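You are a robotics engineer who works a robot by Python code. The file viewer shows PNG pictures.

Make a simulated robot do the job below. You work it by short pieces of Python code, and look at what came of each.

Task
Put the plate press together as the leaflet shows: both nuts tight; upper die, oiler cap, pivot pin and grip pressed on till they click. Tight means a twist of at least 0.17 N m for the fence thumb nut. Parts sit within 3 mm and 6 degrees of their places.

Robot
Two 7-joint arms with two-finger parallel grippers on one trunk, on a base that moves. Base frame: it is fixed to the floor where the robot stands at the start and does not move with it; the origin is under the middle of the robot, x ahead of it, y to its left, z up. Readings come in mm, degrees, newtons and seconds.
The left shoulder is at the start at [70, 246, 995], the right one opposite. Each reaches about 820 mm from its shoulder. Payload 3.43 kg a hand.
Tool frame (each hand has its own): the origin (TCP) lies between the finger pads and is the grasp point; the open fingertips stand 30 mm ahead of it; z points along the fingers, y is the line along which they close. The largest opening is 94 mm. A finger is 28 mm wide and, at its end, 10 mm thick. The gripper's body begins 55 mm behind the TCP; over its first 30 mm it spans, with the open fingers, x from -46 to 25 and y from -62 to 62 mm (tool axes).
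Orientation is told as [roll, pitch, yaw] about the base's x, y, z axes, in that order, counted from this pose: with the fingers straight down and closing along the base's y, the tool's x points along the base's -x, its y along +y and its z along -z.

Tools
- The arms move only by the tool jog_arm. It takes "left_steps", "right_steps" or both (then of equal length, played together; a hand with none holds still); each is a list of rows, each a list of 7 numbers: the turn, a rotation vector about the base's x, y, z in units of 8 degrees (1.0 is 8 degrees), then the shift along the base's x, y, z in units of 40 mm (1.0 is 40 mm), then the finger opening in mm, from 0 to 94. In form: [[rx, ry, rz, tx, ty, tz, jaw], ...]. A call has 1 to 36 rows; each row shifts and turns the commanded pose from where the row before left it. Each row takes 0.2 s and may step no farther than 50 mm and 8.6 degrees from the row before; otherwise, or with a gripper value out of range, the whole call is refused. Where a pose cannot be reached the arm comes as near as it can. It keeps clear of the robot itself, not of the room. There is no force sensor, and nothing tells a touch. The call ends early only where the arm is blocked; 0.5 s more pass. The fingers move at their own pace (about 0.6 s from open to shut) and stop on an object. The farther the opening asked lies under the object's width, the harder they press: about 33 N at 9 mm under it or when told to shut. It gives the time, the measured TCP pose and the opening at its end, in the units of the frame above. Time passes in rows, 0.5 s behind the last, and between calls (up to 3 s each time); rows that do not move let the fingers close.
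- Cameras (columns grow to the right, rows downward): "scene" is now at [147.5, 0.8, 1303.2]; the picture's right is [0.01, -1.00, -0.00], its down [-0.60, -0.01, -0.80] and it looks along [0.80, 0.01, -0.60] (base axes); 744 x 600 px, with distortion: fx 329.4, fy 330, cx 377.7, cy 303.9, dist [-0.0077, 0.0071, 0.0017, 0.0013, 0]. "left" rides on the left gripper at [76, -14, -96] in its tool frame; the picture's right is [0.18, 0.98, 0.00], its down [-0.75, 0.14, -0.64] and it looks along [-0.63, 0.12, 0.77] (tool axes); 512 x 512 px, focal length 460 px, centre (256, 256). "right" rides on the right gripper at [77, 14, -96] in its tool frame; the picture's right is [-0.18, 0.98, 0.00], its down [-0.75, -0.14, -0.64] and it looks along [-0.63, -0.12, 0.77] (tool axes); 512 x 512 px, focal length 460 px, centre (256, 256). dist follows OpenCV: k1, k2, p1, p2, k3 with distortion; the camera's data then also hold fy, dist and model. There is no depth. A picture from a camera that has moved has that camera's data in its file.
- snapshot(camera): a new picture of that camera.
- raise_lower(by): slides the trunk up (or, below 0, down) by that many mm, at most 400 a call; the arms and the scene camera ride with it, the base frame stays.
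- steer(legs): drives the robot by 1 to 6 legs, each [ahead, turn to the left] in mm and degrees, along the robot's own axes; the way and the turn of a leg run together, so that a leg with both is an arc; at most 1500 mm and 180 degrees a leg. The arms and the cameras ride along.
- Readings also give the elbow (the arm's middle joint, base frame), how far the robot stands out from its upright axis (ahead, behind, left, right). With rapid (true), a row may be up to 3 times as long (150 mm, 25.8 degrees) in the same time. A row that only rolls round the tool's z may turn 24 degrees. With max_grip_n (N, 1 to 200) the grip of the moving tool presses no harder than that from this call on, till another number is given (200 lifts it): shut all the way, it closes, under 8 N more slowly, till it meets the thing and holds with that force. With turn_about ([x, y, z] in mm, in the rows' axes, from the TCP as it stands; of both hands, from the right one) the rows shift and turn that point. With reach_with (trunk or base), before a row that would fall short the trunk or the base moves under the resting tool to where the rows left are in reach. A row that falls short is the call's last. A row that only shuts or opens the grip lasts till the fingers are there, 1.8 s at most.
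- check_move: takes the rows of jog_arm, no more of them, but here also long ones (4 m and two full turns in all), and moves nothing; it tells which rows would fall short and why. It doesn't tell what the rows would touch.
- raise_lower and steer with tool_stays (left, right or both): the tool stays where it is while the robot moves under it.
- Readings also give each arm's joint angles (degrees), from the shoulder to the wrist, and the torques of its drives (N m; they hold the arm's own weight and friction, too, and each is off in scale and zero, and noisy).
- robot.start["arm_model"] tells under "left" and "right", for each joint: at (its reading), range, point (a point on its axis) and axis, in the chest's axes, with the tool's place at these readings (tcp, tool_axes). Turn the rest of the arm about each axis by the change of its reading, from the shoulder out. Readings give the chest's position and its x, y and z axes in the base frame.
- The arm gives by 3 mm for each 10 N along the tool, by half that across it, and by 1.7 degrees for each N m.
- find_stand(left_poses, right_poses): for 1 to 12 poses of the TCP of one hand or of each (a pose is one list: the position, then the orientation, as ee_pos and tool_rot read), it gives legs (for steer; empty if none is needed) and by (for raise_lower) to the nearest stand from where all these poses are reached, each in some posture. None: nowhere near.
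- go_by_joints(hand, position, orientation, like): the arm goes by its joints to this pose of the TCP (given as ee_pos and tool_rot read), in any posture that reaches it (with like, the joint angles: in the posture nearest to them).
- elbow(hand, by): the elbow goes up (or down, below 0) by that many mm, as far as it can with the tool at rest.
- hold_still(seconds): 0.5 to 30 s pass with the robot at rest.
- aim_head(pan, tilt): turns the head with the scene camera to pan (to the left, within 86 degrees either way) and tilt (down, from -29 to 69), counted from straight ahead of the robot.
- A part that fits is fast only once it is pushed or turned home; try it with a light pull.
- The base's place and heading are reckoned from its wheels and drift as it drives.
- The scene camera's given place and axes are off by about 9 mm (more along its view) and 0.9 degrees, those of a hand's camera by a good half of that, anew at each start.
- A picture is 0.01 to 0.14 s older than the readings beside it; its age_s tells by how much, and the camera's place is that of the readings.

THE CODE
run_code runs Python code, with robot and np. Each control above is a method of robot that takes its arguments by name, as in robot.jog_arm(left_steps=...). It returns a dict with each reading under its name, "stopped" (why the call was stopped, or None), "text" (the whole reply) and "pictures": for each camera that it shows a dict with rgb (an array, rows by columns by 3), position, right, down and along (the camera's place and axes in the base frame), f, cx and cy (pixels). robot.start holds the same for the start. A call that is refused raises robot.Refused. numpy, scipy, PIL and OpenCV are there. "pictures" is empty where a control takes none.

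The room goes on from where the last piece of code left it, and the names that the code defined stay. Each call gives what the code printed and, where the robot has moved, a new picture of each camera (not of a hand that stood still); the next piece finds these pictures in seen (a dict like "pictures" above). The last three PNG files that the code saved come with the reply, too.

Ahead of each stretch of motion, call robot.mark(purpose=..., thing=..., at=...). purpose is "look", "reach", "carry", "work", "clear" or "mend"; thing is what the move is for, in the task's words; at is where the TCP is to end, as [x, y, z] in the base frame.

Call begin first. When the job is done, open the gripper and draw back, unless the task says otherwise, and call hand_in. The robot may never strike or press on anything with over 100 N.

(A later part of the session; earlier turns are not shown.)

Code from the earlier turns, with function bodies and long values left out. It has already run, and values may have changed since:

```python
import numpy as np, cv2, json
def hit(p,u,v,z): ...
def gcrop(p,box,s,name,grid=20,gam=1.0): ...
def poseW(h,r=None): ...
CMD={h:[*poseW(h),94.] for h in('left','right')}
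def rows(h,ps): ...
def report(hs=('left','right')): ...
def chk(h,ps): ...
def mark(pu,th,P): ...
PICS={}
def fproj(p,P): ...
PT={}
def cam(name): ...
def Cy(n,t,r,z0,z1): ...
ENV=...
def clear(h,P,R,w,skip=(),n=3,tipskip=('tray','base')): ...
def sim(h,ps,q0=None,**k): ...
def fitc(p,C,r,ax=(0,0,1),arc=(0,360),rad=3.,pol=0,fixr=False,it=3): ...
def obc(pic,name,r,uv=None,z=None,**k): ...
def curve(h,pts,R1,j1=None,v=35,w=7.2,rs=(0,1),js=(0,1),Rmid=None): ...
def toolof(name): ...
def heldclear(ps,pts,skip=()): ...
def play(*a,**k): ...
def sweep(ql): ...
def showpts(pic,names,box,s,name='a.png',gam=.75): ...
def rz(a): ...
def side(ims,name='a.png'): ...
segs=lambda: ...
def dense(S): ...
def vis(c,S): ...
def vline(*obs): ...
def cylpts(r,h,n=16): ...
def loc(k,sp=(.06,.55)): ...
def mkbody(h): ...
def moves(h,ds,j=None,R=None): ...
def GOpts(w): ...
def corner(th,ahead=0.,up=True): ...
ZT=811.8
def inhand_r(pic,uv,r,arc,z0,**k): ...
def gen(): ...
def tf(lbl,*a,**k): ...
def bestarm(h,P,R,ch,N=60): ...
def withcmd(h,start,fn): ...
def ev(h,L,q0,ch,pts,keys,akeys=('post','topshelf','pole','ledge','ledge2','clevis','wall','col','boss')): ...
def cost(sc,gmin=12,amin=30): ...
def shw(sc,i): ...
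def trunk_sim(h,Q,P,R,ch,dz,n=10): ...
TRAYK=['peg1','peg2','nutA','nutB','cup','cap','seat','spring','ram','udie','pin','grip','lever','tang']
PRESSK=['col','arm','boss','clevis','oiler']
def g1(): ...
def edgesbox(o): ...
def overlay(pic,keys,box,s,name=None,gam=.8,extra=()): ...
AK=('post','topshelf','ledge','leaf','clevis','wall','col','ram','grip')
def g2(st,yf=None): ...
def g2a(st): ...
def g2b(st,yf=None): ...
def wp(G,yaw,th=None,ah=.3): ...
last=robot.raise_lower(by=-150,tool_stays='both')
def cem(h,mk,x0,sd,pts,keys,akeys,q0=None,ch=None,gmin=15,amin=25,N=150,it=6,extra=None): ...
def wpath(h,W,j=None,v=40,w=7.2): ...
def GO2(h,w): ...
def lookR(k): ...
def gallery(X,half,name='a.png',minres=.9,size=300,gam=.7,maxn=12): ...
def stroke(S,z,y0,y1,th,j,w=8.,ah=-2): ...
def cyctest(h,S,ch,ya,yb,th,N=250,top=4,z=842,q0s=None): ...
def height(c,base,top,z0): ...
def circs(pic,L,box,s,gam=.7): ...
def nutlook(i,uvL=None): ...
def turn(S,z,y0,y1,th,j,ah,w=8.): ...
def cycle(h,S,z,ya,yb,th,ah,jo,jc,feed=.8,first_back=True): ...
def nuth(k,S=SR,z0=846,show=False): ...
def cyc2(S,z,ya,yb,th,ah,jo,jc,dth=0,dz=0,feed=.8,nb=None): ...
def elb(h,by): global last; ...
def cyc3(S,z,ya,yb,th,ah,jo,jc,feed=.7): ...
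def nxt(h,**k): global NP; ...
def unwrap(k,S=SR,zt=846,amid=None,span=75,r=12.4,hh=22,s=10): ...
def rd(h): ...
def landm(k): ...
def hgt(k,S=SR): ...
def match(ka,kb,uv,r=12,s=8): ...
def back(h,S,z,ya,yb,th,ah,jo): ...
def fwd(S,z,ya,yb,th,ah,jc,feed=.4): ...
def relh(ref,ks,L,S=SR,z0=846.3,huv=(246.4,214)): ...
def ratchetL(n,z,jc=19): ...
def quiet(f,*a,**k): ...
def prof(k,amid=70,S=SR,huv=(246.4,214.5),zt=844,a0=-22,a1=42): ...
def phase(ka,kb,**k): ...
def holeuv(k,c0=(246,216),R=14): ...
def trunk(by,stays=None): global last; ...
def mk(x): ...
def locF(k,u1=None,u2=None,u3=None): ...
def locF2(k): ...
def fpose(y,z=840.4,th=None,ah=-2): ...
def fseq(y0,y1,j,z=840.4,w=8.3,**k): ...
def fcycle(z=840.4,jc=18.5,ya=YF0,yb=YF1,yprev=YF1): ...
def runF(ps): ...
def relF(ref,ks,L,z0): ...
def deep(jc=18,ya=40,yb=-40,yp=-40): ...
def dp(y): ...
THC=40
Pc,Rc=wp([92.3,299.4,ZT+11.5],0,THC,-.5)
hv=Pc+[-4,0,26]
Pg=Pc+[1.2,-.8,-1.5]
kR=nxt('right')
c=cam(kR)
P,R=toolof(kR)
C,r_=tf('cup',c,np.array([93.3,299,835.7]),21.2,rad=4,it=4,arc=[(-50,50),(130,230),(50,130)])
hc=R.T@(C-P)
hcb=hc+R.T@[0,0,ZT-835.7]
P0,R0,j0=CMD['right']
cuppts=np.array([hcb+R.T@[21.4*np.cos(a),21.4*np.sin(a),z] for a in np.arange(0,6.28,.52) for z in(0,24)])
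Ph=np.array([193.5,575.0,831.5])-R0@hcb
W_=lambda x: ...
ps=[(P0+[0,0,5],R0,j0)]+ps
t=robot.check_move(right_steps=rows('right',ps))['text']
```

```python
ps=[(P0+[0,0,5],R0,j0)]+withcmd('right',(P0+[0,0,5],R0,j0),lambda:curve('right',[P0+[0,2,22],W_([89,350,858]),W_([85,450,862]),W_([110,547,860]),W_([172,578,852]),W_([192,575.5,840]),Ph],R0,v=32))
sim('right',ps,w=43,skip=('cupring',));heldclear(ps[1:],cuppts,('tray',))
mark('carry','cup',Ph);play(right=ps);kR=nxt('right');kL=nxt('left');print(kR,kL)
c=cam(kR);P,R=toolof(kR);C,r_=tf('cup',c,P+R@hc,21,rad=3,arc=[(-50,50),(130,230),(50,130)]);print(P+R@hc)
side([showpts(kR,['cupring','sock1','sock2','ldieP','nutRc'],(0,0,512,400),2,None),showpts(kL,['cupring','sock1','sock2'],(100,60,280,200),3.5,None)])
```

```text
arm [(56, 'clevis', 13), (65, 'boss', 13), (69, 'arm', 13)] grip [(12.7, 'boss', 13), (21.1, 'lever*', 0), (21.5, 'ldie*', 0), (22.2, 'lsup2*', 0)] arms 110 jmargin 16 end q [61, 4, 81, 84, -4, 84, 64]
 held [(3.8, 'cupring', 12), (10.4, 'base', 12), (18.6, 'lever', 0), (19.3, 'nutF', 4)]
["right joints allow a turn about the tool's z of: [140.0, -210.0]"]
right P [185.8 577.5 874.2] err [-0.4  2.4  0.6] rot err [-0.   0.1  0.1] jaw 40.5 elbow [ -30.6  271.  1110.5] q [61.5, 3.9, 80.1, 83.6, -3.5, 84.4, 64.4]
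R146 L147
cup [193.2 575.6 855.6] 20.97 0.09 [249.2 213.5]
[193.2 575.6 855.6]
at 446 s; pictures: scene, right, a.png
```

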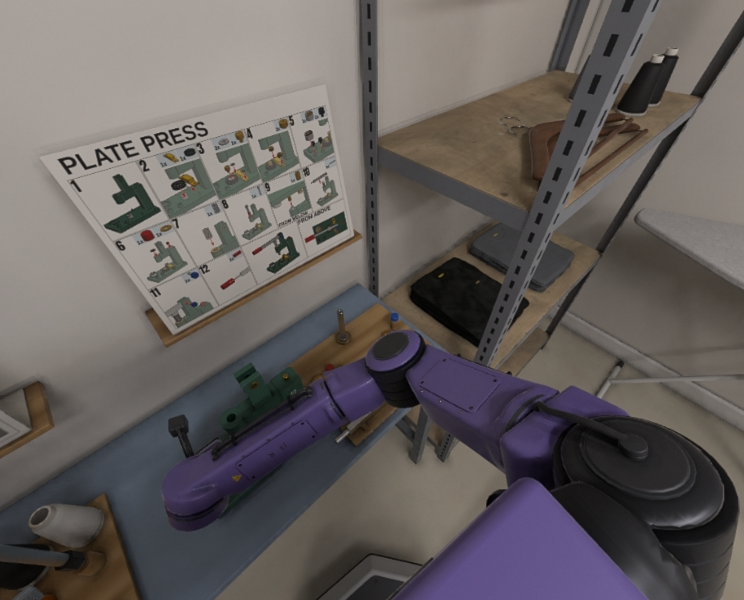

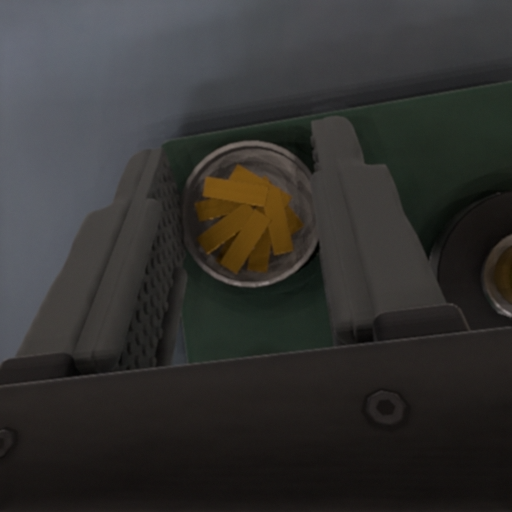

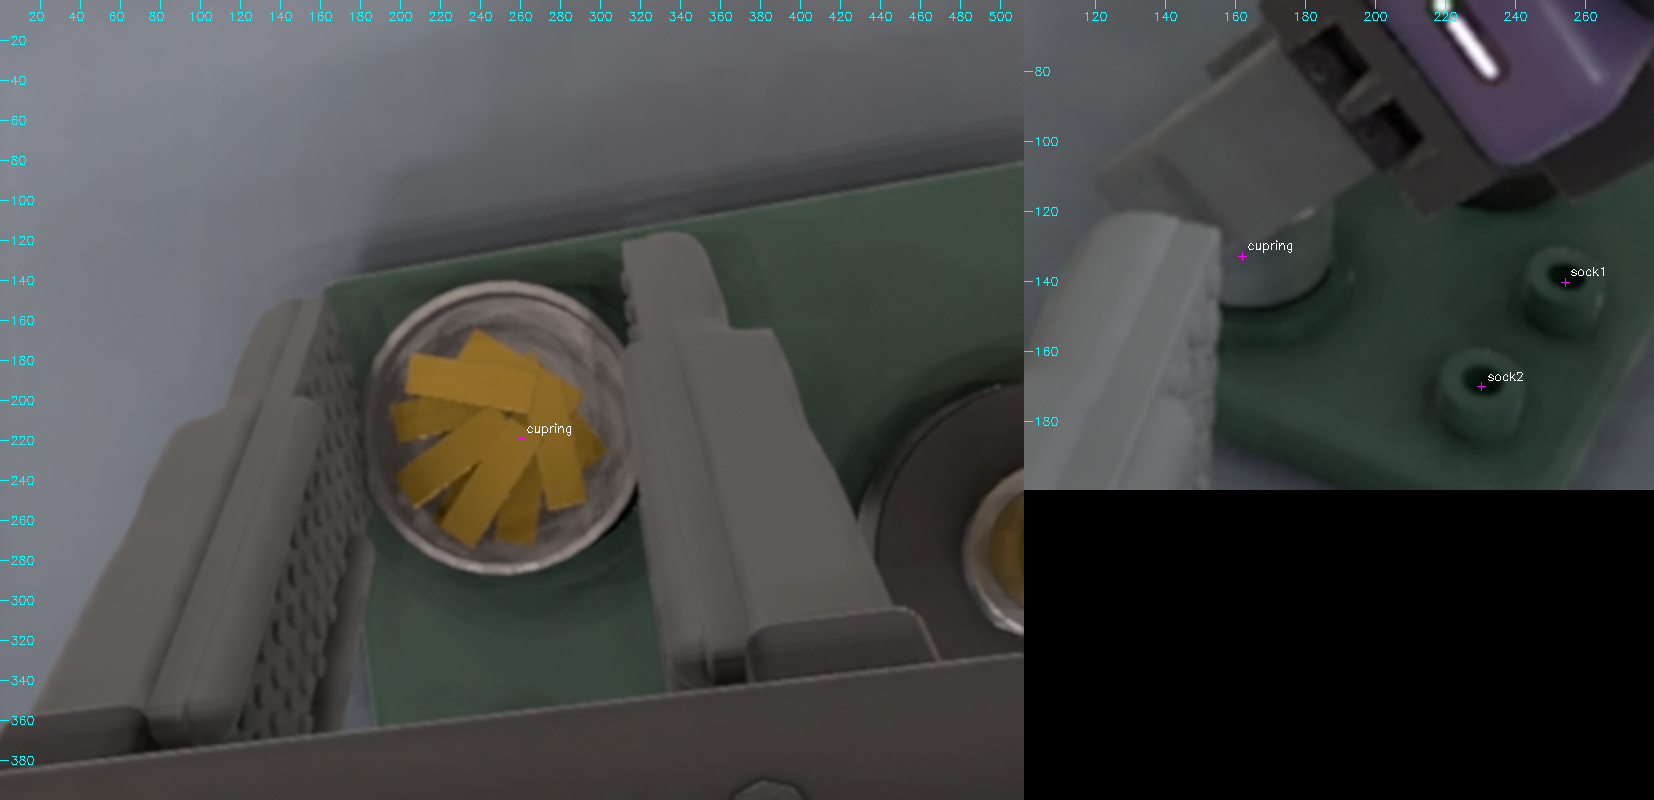

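```python
kp='L%d'%(int(kL[1:])-3);print([k for k in PICS][-6:])
kp=[k for k in PICS if k[0]=='L'][-2]
for k in(kp,kL):
    obc(k,'sock1',5.1,rad=4,pol=1,it=5);obc(k,'sock2',5.1,rad=4,pol=1,it=5)
obc(kp,'nutRc',3.2,uv=(208,41.5),pol=1);loc(kp)
cp=cam(kp);Ci,ri=tf('ring in',cp,PT['cupring'],21.8,arc=(150,400),rad=2);Co,ro=tf('ring out',cp,PT['cupring'],26.5,arc=(180,360),rad=2)
loc(kL);cl=cam(kL);print(fproj(cl,PT['sock1'])-fproj(cp,PT['sock1']))
tf('cup bottom',cl,np.array([193.5,575.7,831.7]),21.1,arc=(95,185),rad=3,fixr=True)
tf('anvil',c,np.array([162.8,495.6,835]),13.5,arc=(30,160),rad=4,it=5);tf('rubber',c,PT['ringPc'],27.6,arc=(0,120),rad=4,it=5,fixr=True)
tf('ring out R',c,PT['cupring'],ro,arc=[(-35,25),(160,215)],rad=4,it=5,fixr=True)
for k in('R34','R43','R36'):tf(k+' anvil',cam(k),np.array([162.8,494.8,835]),13.5,arc=(170,330),rad=4,it=5)
side([circs(kR,[(PT['cupring'],ro),(PT['ringPc'],27.6),([162.8,495.6,835],13.5)],(150,100,512,360),2.6,.5),circs(kL,[(Ci,ri),(Co,ro),([193.5,575.7,831.7],21.1)],(140,105,205,170),10,.5)])
```

```text
['R142', 'R143', 'L144', 'R145', 'R146', 'L147']
L144 sock1 [254.2 138.6] [119.3 543.6 833.6] r 4.82 res 0.0
L144 sock2 [230.3 168.4] [123.7 588.8 833.6] r 4.87 res 0.02
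L147 sock1 [254.5 138.5] [119.6 543.6 833.6] r 4.86 res 0.0
L147 sock2 [230.6 168.2] [123.9 588.8 833.6] r 4.91 res 0.0
L144 nutRc [208.   41.6] [209.4 445.4 842.6] r 2.87 res 0.01
L144 shift [-0.3  0.7  0.2] res [ 0.  -0.1  0.1  0.1 -0.4  0.5]
ring in [193.3 575.6 828.4] 21.52 0.01 [162.2 131.3]
ring out [193.6 575.  828.4] 26.83 0.18 [162.2 130.7]
L147 shift [-0.1  0.9  0.1] res [-0.   0.1 -0.1  0.3]
[[0.2 0. ]]
cup bottom [193.  577.3 831.7] 21.1 0.01 [161.9 129.6]
anvil [162.6 494.6 835. ] 14.24 0.04 [529.7 277.9]
rubber [162.9 496.1 832.6] 27.6 0.02 [521.  277.1]
ring out R [193.3 576.  828.4] 26.83 0.02 [258.9 219.8]
R34 anvil [163.1 494.8 835. ] 13.99 0.04 [109.9  99.4]
R43 anvil [162.9 493.7 835. ] 13.69 0.02 [213.4  70.3]
R36 anvil [163.2 495.1 835. ] 13.99 0.04 [91.2 90. ]
at 446 s; pictures: a.png
```

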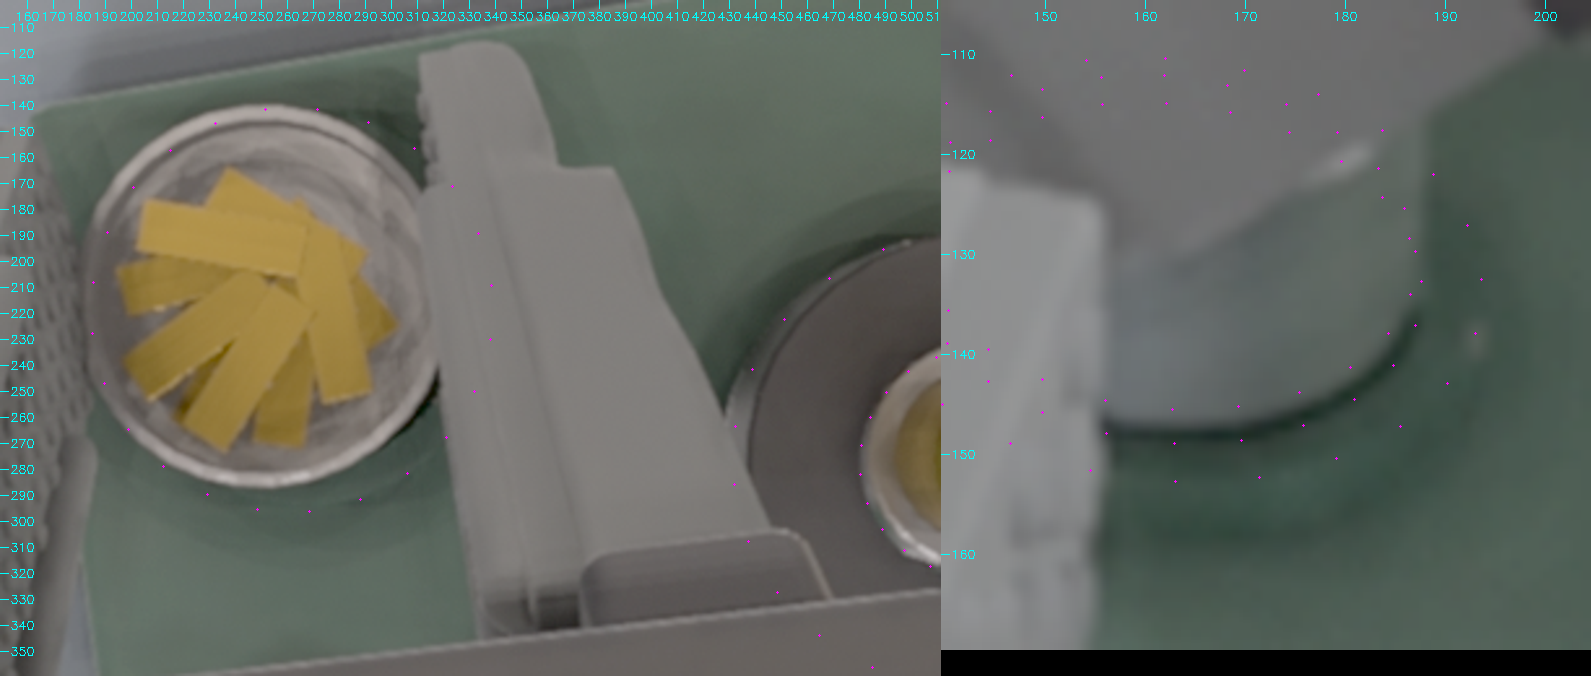

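```python
import inspect
mark('carry','cup',CMD['right'][0]+[.3,-.6,-11])
ps=moves('right',[(.3,-.7,-1.0),(.3,-.7,-2.0)])
r=play(right=ps);report(('right',))
a=nxt('right');b=nxt('left');print(a,b)
P,R=poseW('right');print('cup rim',P+R@hc,'bottom',P+R@hcb)
from PIL import Image
Cc=P+R@hc;Cb=P+R@hcb
print(fproj(cam(a),Cc),fproj(cam(b),Cb))
u=fproj(cam(b),Cb)[0].astype(int)
im2=circs(b,[((193.4,575.6,828.4),21.7),((193.4,575.6,828.4),26.8)],np.array([u[0]-60,u[1]-60,u[0]+60,u[1]+60]),6)
u=fproj(cam(a),Cc)[0].astype(int)
im1=circs(a,[((193.4,575.6,828.4),21.7),((193.4,575.6,828.4),26.8)],np.array([u[0]-120,u[1]-100,u[0]+120,u[1]+140]),3)
Image.fromarray(np.hstack([im1,im2])).save('/tmp/a.png')
```

```text
["right joints allow a turn about the tool's z of: [140.0, -210.0]"]
right P [185.9 575.7 873.9] err [-0.6  1.4  2.3] rot err [-0.   0.2  0.2] jaw 40.5 elbow [ -34.9  269.5 1112.8] q [61.4, 4.1, 80.1, 83.6, -3.5, 84.2, 64.5]
right P [185.9 575.7 873.9] err [-0.6  1.4  2.3] rot err [-0.   0.2  0.2] jaw 40.5 elbow [ -34.9  269.5 1112.8] q [61.4, 4.1, 80.1, 83.6, -3.5, 84.2, 64.5]
R148 L149
cup rim [193.1 575.7 855.7] bottom [193.1 575.7 831.8]
[[245.5 214.8]] [[162.4 129.9]]
at 447 s; pictures: scene, a.png
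```

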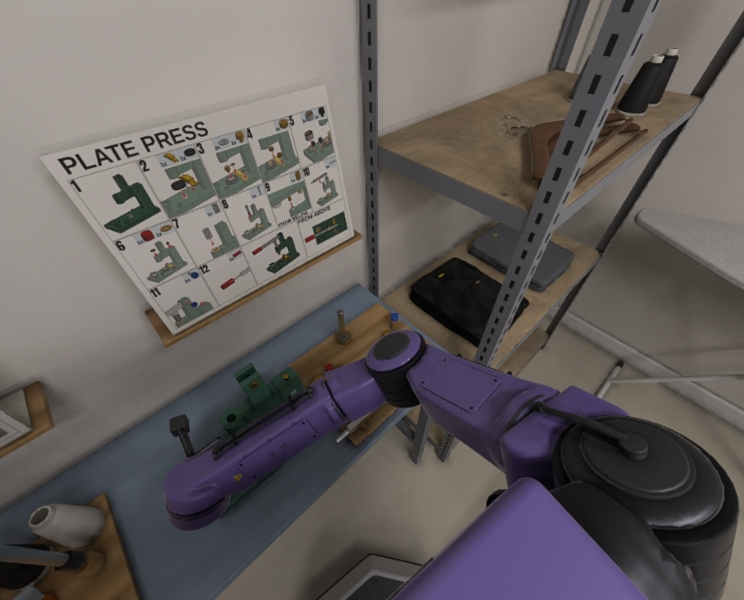

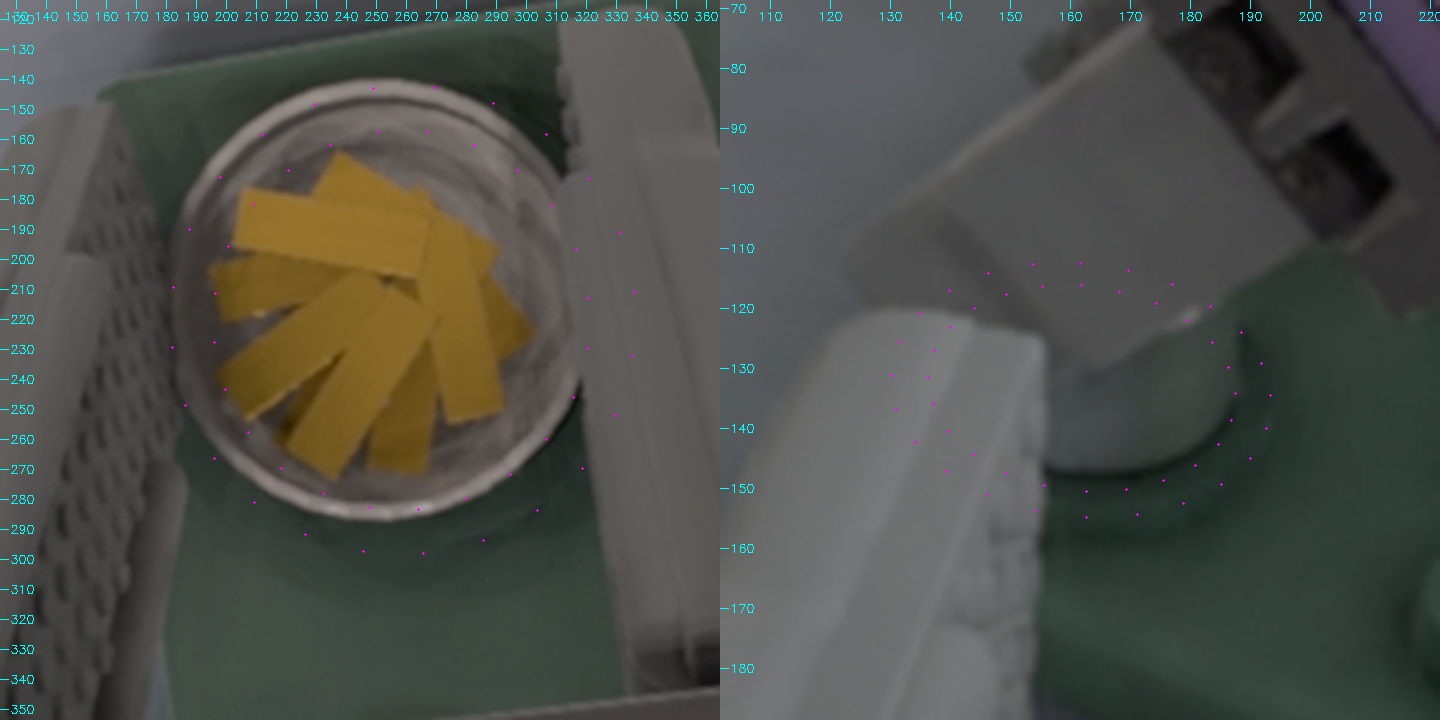

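```python
def enh(pic,box,s,lo=None,hi=None,L=()):
    c=cam(pic);x0,y0,x1,y1=box;im=c['rgb'][max(y0,0):y1,max(x0,0):x1].astype(float)
    lo=np.percentile(im,1) if lo is None else lo;hi=np.percentile(im,99) if hi is None else hi
    c2=dict(c);c2['rgb']=np.clip((c['rgb'].astype(float)-lo)/(hi-lo)*255,0,255).astype(np.uint8)
    im=gcrop(c2,box,s,None,10,1.0);a=np.linspace(0,2*np.pi,49)
    for it in L:
        C,r=it[:2];ax=np.array(it[2] if len(it)>2 else [0,0,1.]);u=np.cross(ax,[0.3,1,0.1]);u/=np.linalg.norm(u);v=np.cross(ax,u)
        X=np.array(C)+r*(np.outer(np.cos(a),u)+np.outer(np.sin(a),v));U_=(fproj(c,X)-np.array(box[:2])+.5)*s-.5
        for p in U_[::2]: cv2.circle(im,tuple(int(round(x)) for x in p),1,(255,0,255),-1)
    return im
def sv(ims,fn='/tmp/a.png'):
    H=max(i.shape[0] for i in ims);Image.fromarray(np.hstack([np.pad(i,((0,H-i.shape[0]),(0,4),(0,0))) for i in ims])).save(fn)
sv([enh('L147',[140,110,220,190],8,5,90),enh('L149',[140,110,220,190],8,5,90)])
```

```text
at 447 s; pictures: a.png
```

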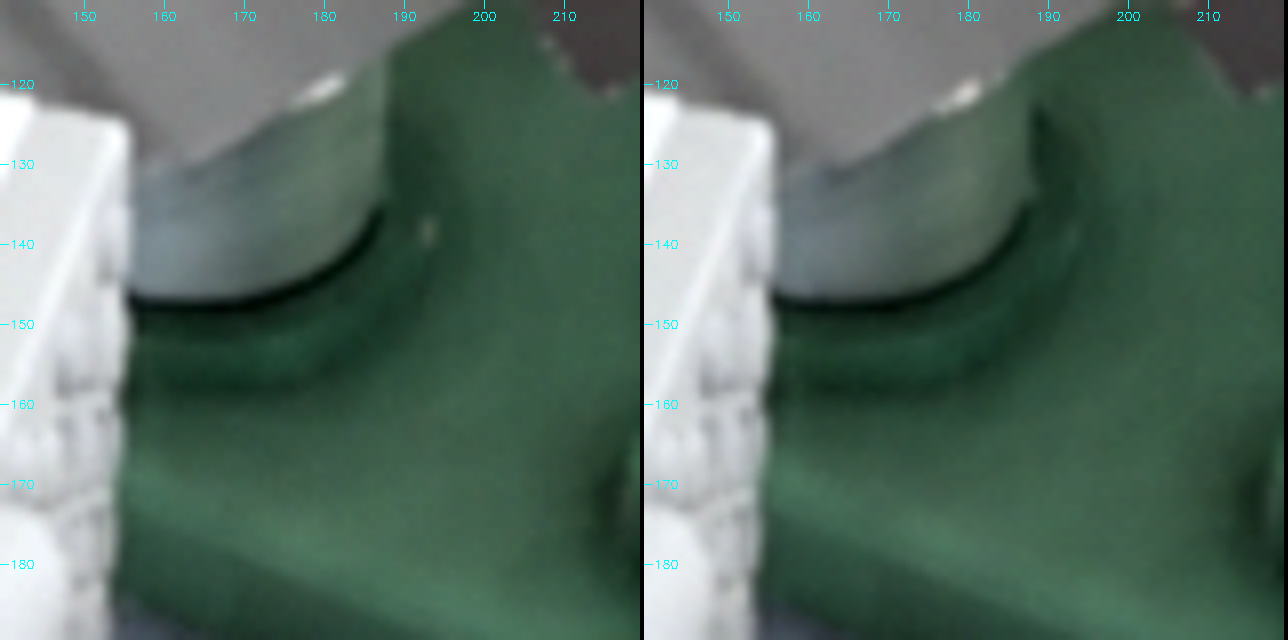

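```python
ps=moves('right',[(.1,-.1,-1.5),(.1,-.1,-3),(.1,-.1,-4.5),(.1,-.1,-6.0)])
r=play(right=ps)
P,R=poseW('right');print('cup rim',P+R@hc,'bottom',P+R@hcb)
b=nxt('left')
sv([enh('L149',[140,110,220,190],8,5,90),enh(b,[140,110,220,190],8,5,90)])
```

```text
["right joints allow a turn about the tool's z of: [140.0, -200.0]"]
right P [186.7 575.6 867.2] err [0.1 1.4 1.6] rot err [-0.   0.2  0.2] jaw 40.5 elbow [ -36.4  268.4 1108.3] q [60.7, 3.8, 79.9, 82.5, -3.7, 83.3, 64.9]
cup rim [193.9 575.6 849. ] bottom [193.8 575.6 825.1]
at 448 s; pictures: scene, right, a.png
```

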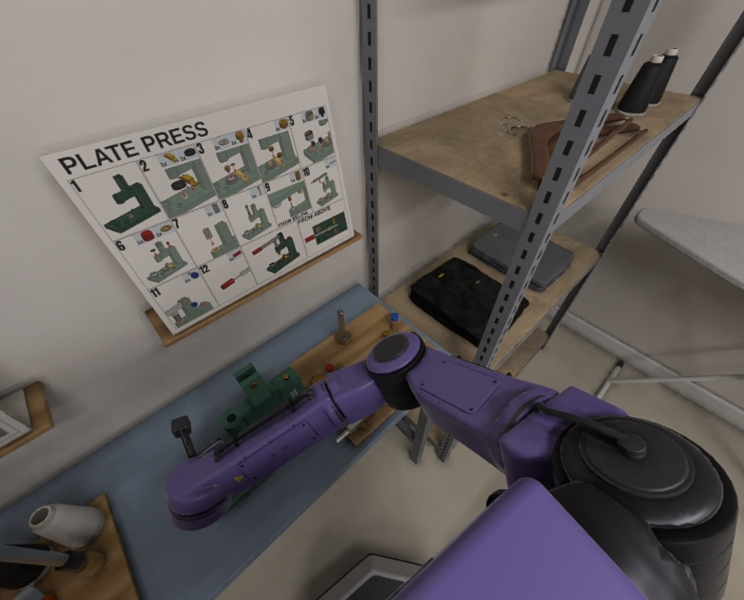

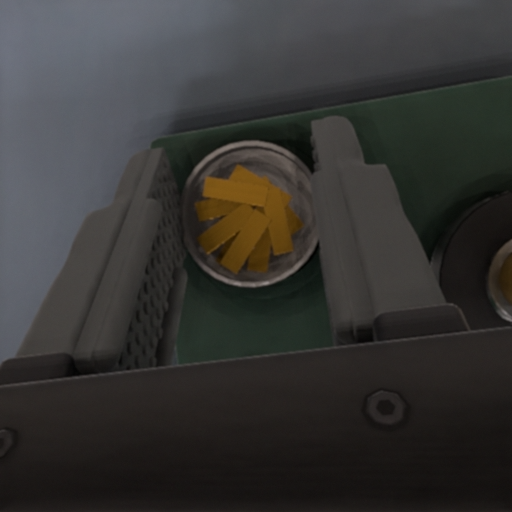

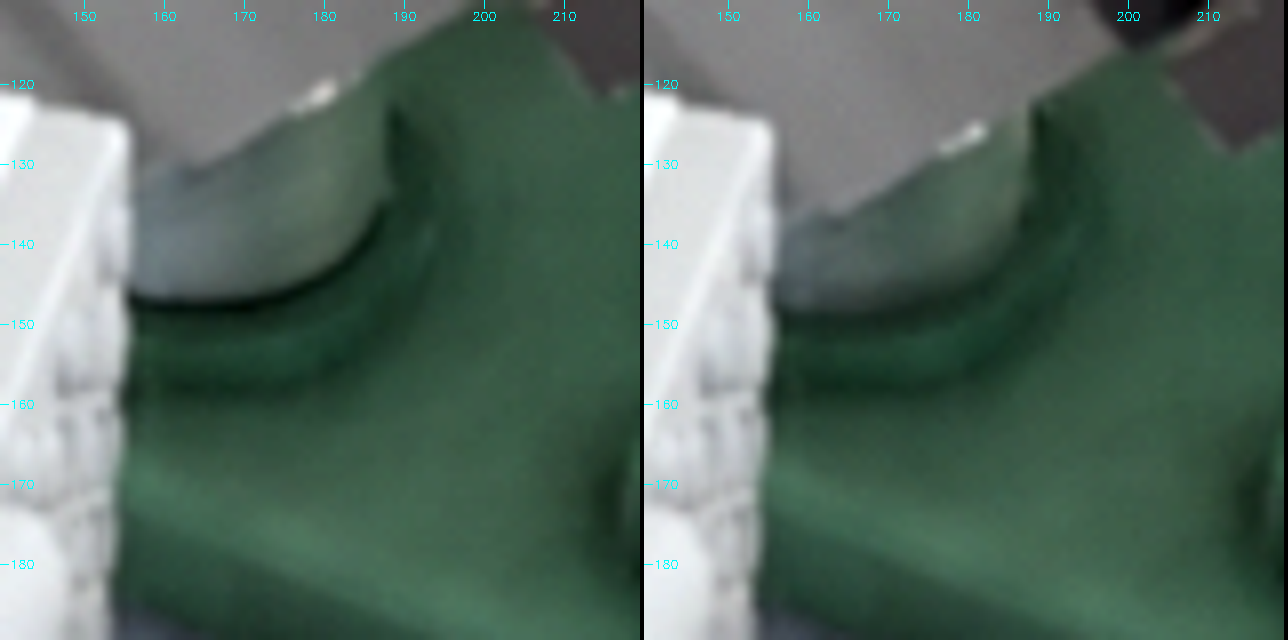

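```python
ps=moves('right',[(0,0,-2),(0,0,-3.8),(0,0,-5.2)])
r=play(right=ps)
P,R=poseW('right');print('cup rim',P+R@hc,'bottom',P+R@hcb)
b2=nxt('left');a2=nxt('right')
sv([enh(b,[140,110,220,190],8,5,90),enh(b2,[140,110,220,190],8,5,90)])
print([k for k in ENV] if isinstance(ENV,dict) else ENV[:3]);print(TRAYK,PRESSK,AK)
```

```text
["right joints allow a turn about the tool's z of: [140.0, -200.0]"]
right P [186.5 575.5 864.7] err [-0.1  1.2  4.3] rot err [0.  0.  0.1] jaw 40.5 elbow [ -37.1  273.1 1107.9] q [60.4, 3.6, 79.8, 81.9, -3.9, 82.9, 65.1]
cup rim [193.8 575.4 846.5] bottom [193.8 575.4 822.6]
['bench', 'tray', 'wall', 'ledge', 'leaf', 'ledge2', 'leaf2', 'post', 'post2', 'topshelf', 'ttray', 'spools', 'pole', 'polef', 'tpins', 'base', 'col', 'arm', 'boss', 'clevis', 'anvil', 'studF', 'studR', 'cupring', 'sock1', 'sock2', 'oiler', 'ldie', 'peg1', 'peg2', 'cap', 'seat', 'spring', 'ram', 'ramfoot', 'udie', 'pin', 'grip', 'lever', 'lsup1', 'lsup2', 'wpeg', 'wpeg2', 'wpeg3', 'table', 'fenceP', 'fenceB', 'tang', 'ringP', 'ldieP', 'washF', 'washR', 'ramhead', 'wpins', 'nutR', 'nutF']
['peg1', 'peg2', 'cap', 'seat', 'spring', 'ram', 'udie', 'pin', 'grip', 'lever', 'tang'] ['col', 'arm', 'boss', 'clevis', 'oiler'] ('post', 'topshelf', 'ledge', 'leaf', 'clevis', 'wall', 'col', 'ram', 'grip')
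at 449 s; pictures: scene, a.png
```

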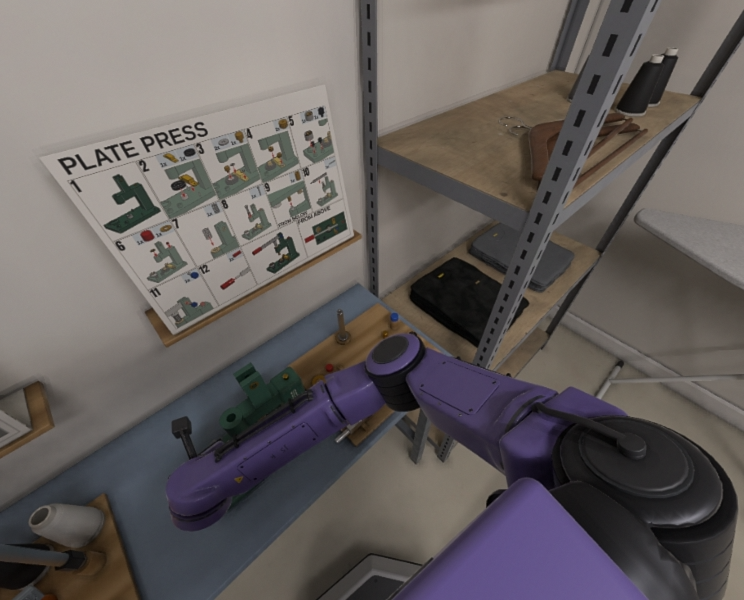

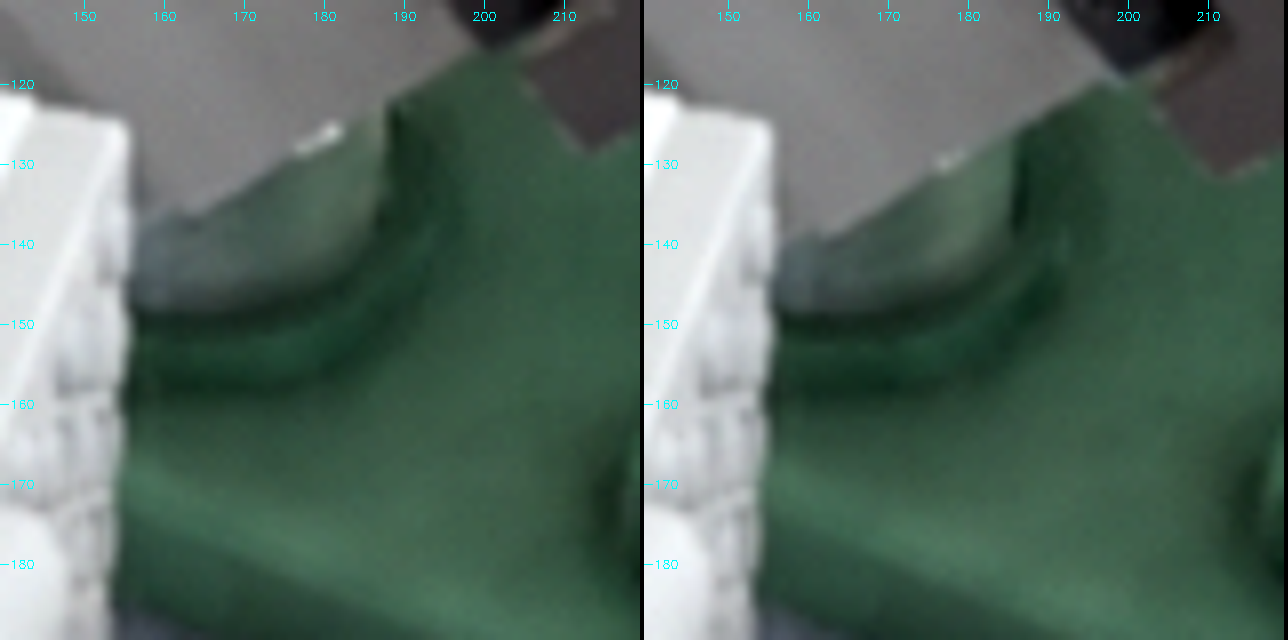

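```python
P,R=poseW('right');Cc=P+R@hc
for p in ['R148',a2]:
    Pp,Rp=toolof(p)[:2] if isinstance(toolof(p),(tuple,list)) else (None,None)
    print(p,Pp)
sv([enh('R148',[160,120,340,320],4),enh(a2,[160,120,340,320],4)])
sv([enh(b,[100,70,240,190],5),enh(b2,[100,70,240,190],5)],'/tmp/b.png')
```

```text
R148 [186.2 574.7 872.8]
R152 [187.  574.4 864.6]
at 449 s; pictures: a.png, b.png
```

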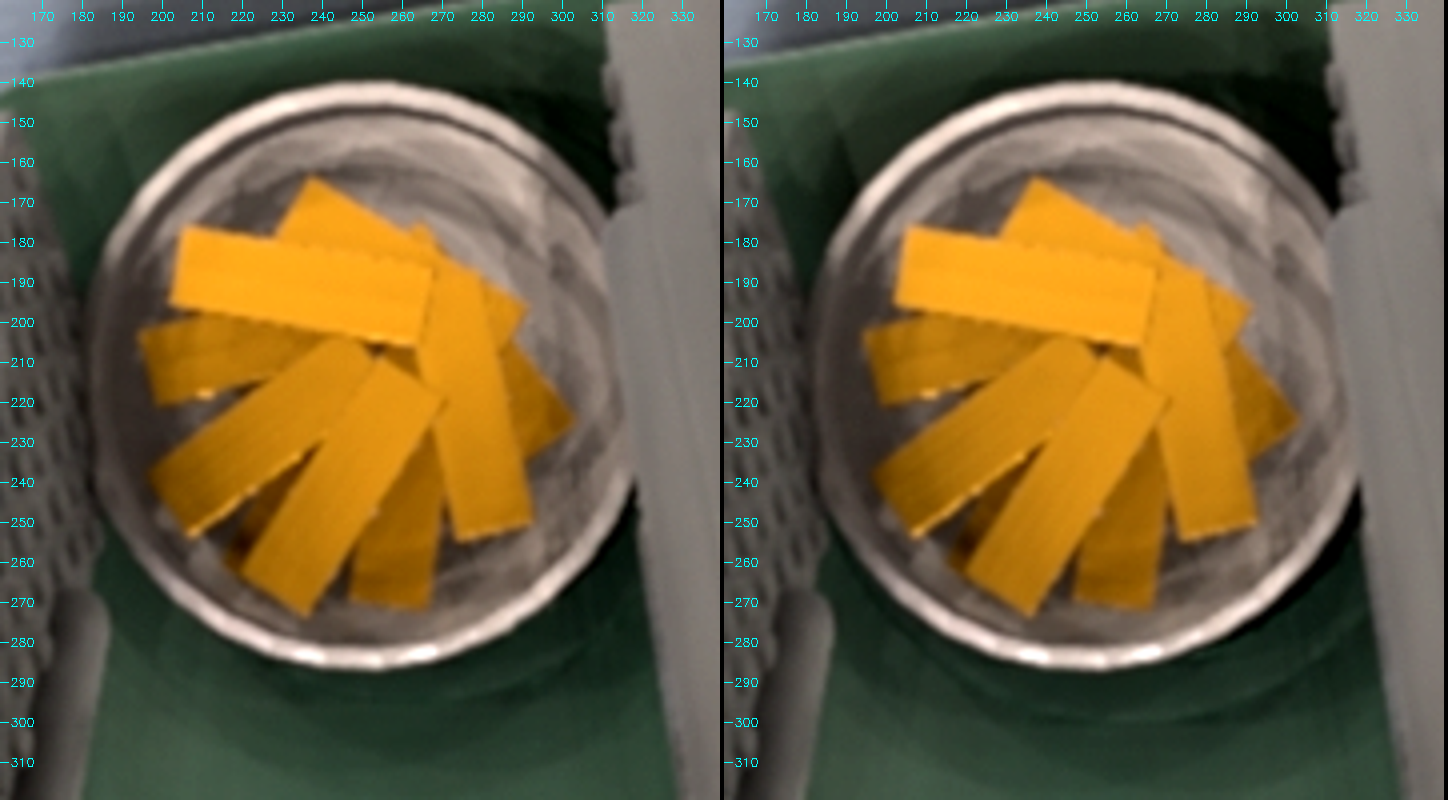

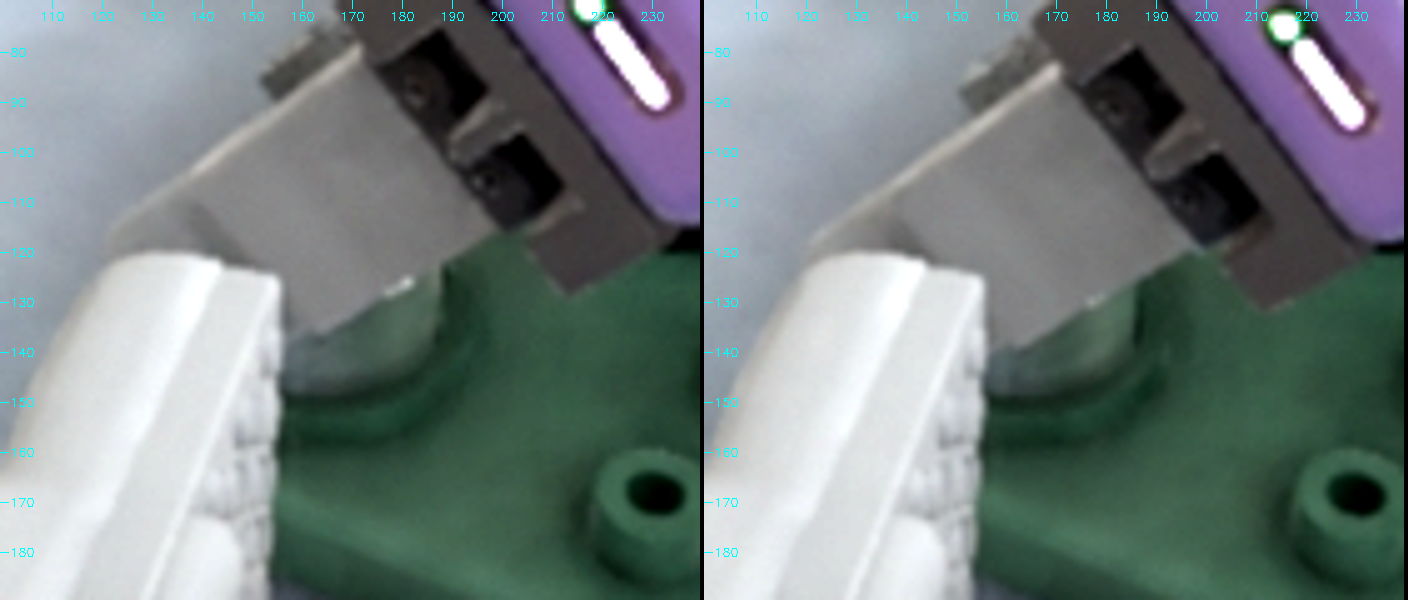

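```python
ENV['cupP']=Cy(193.4,575.6,21.5,821,846)
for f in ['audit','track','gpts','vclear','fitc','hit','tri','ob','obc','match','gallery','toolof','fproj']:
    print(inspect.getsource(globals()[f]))
print({k:np.round(v,1).tolist() for k,v in PT.items()})
print({k:(v[1].round().tolist(),v[2].round().tolist()) if v[0]=='b' else v[1].round().tolist() for k,v in ENV.items()})
```

```text
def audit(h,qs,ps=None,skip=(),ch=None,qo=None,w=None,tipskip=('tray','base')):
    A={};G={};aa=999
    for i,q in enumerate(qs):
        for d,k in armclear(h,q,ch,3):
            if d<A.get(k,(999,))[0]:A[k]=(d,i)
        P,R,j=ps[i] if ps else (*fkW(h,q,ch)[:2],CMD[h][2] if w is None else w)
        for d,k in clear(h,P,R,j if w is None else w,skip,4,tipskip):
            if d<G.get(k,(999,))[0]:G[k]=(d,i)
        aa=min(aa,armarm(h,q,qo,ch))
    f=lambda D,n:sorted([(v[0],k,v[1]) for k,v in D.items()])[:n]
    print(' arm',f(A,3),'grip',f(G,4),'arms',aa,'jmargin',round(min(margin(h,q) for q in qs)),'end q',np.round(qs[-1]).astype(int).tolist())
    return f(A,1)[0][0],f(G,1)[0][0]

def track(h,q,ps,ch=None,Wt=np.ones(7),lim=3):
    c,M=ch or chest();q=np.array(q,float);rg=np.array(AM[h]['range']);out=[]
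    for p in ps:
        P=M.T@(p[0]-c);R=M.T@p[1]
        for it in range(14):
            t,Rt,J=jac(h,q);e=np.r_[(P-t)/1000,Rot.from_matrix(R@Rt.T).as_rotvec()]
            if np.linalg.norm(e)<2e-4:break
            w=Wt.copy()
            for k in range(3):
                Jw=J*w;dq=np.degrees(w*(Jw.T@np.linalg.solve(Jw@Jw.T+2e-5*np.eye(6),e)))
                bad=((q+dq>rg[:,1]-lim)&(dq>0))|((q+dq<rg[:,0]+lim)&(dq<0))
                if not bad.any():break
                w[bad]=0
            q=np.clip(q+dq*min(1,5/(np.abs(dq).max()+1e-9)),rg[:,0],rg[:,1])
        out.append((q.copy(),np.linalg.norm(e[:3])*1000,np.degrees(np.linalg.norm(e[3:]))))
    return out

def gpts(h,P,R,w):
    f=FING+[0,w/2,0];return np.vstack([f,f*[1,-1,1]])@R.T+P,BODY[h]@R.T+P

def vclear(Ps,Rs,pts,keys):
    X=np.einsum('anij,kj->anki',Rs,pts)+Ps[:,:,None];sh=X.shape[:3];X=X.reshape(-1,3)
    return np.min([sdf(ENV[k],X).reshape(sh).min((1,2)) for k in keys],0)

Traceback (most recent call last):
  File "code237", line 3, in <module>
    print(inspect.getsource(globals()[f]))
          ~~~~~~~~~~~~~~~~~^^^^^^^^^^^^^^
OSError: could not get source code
at 449 s; pictures: none, as the robot has not moved
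```

```python
h='right'
P0,R0,_=CMD[h];zt=R0[:,2]
Pg,Rg=wp((122.1,176.3,825.6),0,36)
rel=[(P0+[0,0,2.5],R0,54.)]
def mk(x):
    return withcmd(h,rel[0],lambda:curve(h,[P0+[-10,0,32],(x[0],x[1],x[2]),(x[3],x[4],x[5]),Pg+[-6,4,28],Pg+[0,0,13]],Rg,38,js=(.3,.8)))
keys=['col','arm','boss','clevis','nutF','ldieP','lever','grip','seat','cap','ram','sock1','sock2','fenceB']
ps=cem(h,mk,[100,560,915,75,330,905],[15,15,10,15,30,10],GO2(h,54),keys,AK,gmin=14,amin=25,N=60,it=4)
q1=sim(h,rel+ps,skip=('cupP','cupring','peg1'))
print(len(ps))
for G,y,t in [((122.1,176.3,825.6),0,36),((122,112.3,825.6),-35,36),((122,112.3,825.6),-20,30),((122,112.3,825.6),0,20),((122,112.3,825.6),-15,22),((119.1,545.7,835.6),0,36),((123.3,590.9,835.6),0,36),((123.3,590.9,835.6),0,22)]:
    P,R=wp(G,y,t);print(G,y,t,clear(h,P,R,36,('peg1','peg2') if G[1]>150 else ('peg2',),4))
```

```text
19.1 [115.6, 583.8, 899.4, 93.7, 287.2, 907.7] {'err': 0, 'mg': 16, 'step': 7, 'arm': 62, 'grip': 12, 'n': 16, 'body': 0, 'q': [68, 73, 73, 114, 16, 42, 56]}
 arm [(56, 'clevis', 0), (60, 'boss', 0), (64, 'arm', 0)] grip [(11.9, 'boss', 0), (15.8, 'col*', 7), (16.8, 'ringP*', 0), (21.1, 'peg2*', 16)] arms 100 jmargin 16 end q [68, 73, 73, 114, 16, 42, 56]
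16
(122.1, 176.3, 825.6) 0 36 [(19.1, 'grip'), (22.4, 'ldie*'), (25.6, 'lsup1*'), (27.0, 'bench*')]
(122, 112.3, 825.6) -35 36 [(-6.9, 'grip*'), (11.1, 'spring*'), (19.7, 'peg1*'), (23.9, 'wpeg3*')]
(122, 112.3, 825.6) -20 30 [(-3.5, 'grip*'), (11.2, 'spring*'), (17.7, 'peg1*'), (26.9, 'bench*')]
(122, 112.3, 825.6) 0 20 [(11.0, 'grip'), (12.5, 'spring*'), (19.1, 'peg1*'), (25.8, 'udie*')]
(122, 112.3, 825.6) -15 22 [(4.8, 'grip*'), (12.0, 'spring*'), (18.1, 'peg1*'), (26.9, 'bench*')]
(119.1, 545.7, 835.6) 0 36 [(5.1, 'sock2*'), (7.6, 'sock1*'), (14.5, 'ringP*'), (18.4, 'ldieP*')]
(123.3, 590.9, 835.6) 0 36 [(5.7, 'sock1*'), (7.4, 'sock2*'), (26.4, 'cupP*'), (31.1, 'cupring*')]
(123.3, 590.9, 835.6) 0 22 [(5.7, 'sock1*'), (7.4, 'sock2*'), (22.7, 'cupP*'), (24.5, 'cupring*')]
at 449 s; pictures: none, as the robot has not moved
```

```python
mark('clear','cup',P0+[-10,0,32])
r=play(right=rel)
print(last['right_grip_width'])
chk(h,ps)
mark('reach','peg',Pg)
r=play(right=ps)
a=nxt('right');b=nxt('left');print(a,b)
u=fproj(cam(a),PT['peg1'])[0].astype(int)
sv([enh(a,[u[0]-70,u[1]-70,u[0]+70,u[1]+70],5,L=[(PT['peg1'],10.7)]),enh(b,[120,90,260,230],5,5,130)])
```

```text
["right joints allow a turn about the tool's z of: [140.0, -200.0]"]
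right P [186.3 575.2 864.6] err [-0.3  1.   1.7] rot err [0.  0.  0.1] jaw 53.5 elbow [ -36.9  272.3 1108.2] q [60.5, 3.7, 79.7, 82.2, -3.9, 83.0, 65.2]
53.5
every row is in reach
["right joints allow a turn about the tool's z of: [130.0, -360.0]"]
right P [118.4 179.4 872.9] err [2.4 3.1 2.4] rot err [-0.   0.1  0.1] jaw 38.5 elbow [-225.6   16.  1205.4] q [70.1, 72.8, 71.3, 114.4, 16.0, 42.9, 56.6]
R153 L154
at 454 s; pictures: scene, right, a.png
```

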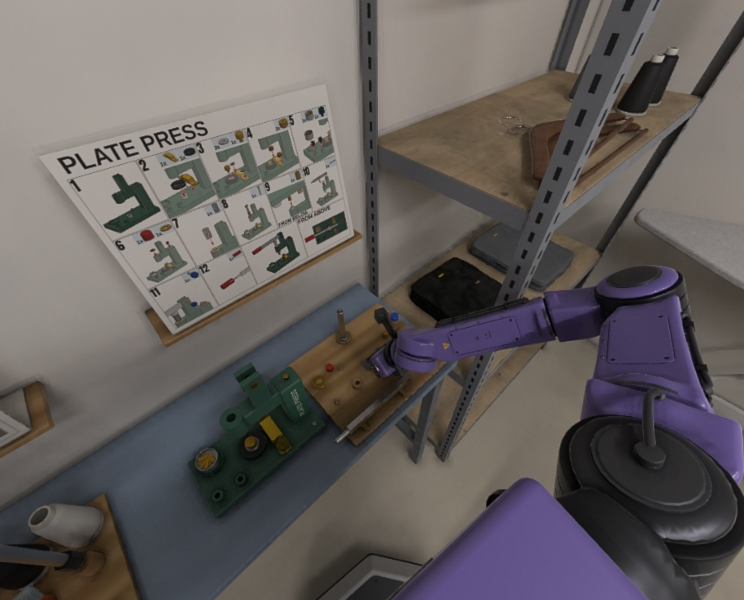

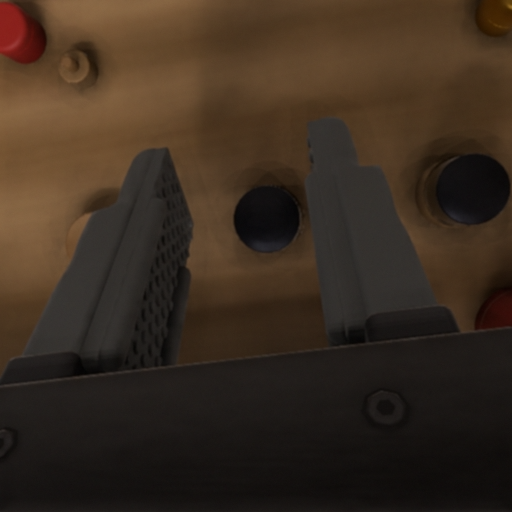

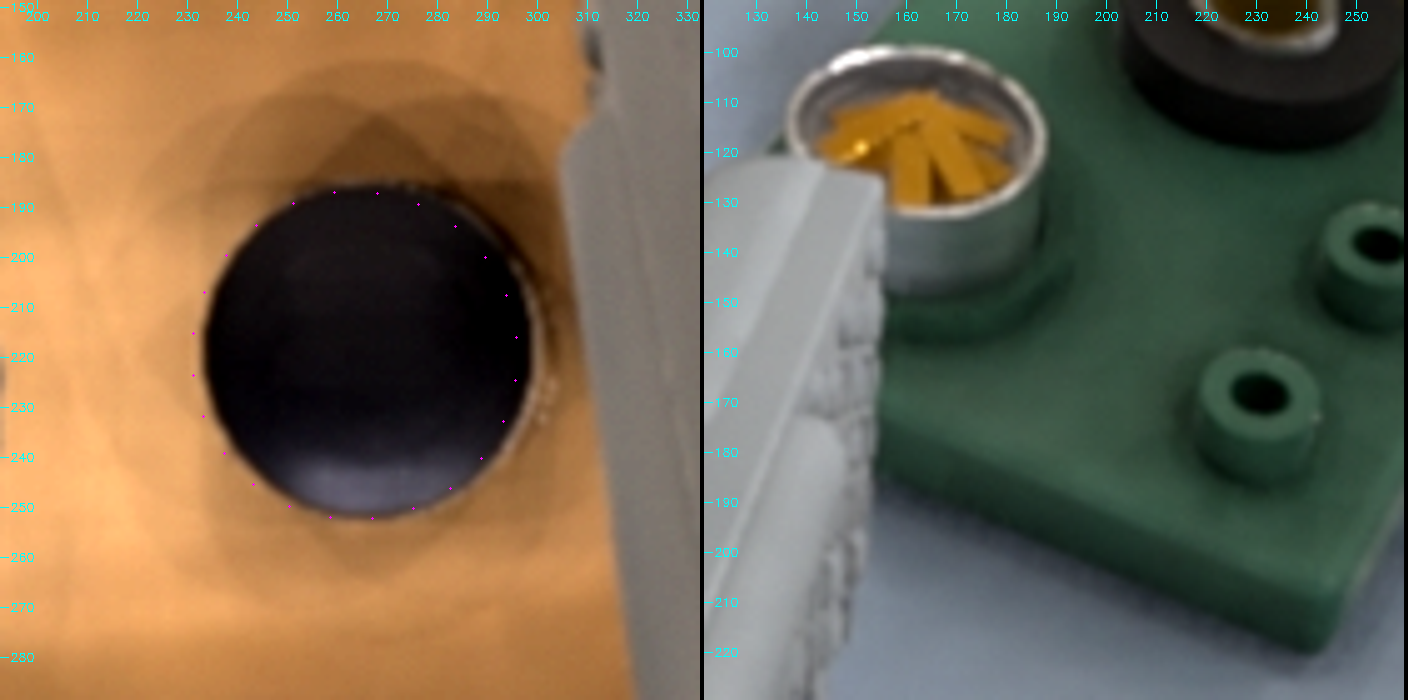

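```python
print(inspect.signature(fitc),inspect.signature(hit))
c=cam(a);C,r_=tf('peg1',c,PT['peg1'],10.8)
Pt,Rt=toolof(a);print('tool by cam',Pt,'reading',poseW(h)[0],'CMD',CMD[h][0])
G=Pt+Rt@corner(36,.3);print('corner',G,'need',C-G)
gallery(np.array([122,176,829.]),22,'/tmp/a.png',maxn=8)
```

```text
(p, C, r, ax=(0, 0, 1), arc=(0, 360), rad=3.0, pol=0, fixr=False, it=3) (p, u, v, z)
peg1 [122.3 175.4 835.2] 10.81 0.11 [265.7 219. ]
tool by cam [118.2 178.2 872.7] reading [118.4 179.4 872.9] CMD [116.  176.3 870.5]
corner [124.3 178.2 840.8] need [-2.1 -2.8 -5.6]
at 454 s; pictures: a.png
```

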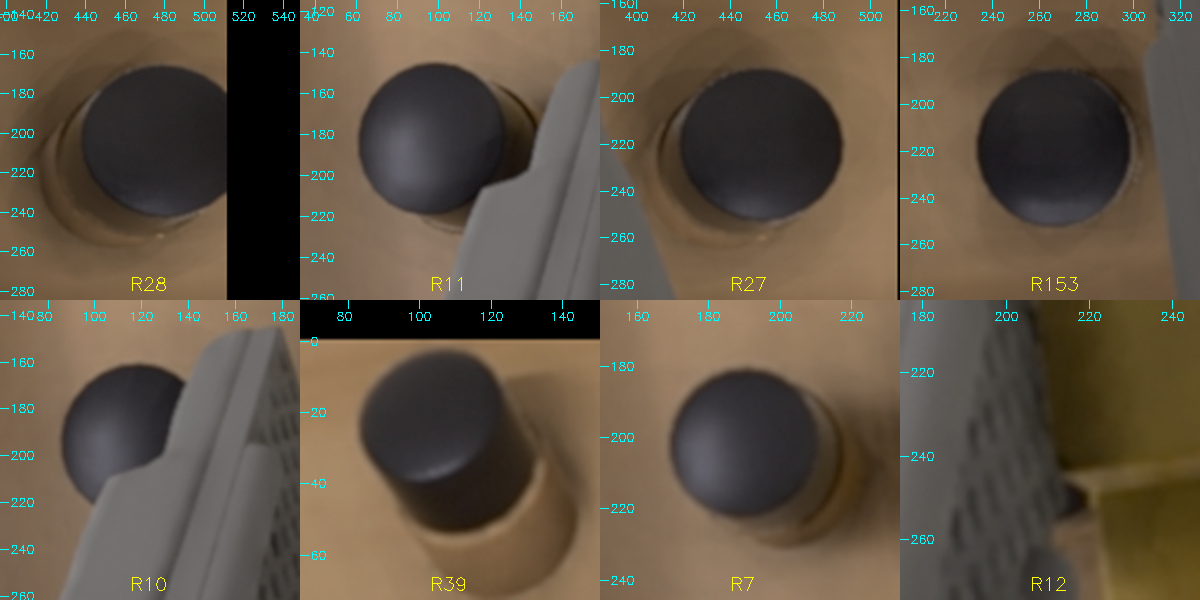

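```python
ps=moves(h,[(-.3,-.7,-6),(-.3,-.7,-11),(-.3,-.7,-14.2)],34)
r=play(right=ps)
a=nxt('right');C,r_=tf('peg1',cam(a),C,10.8);Pt,Rt=toolof(a);G=Pt+Rt@corner(36,.3);print('corner',G,'need',C-G)
```

```text
["right joints allow a turn about the tool's z of: [140.0, -360.0]"]
right P [117.5 177.8 859.2] err [1.8 2.2 2.9] rot err [-0.   0.1  0.1] jaw 34.0 elbow [-224.    18.6 1198.9] q [66.6, 72.0, 73.4, 112.7, 14.5, 41.8, 57.7]
peg1 [122.9 176.2 835.2] 10.83 0.15 [255.  216.1]
corner [123.9 177.3 826.8] need [-1.  -1.1  8.3]
at 455 s; pictures: scene, right
```

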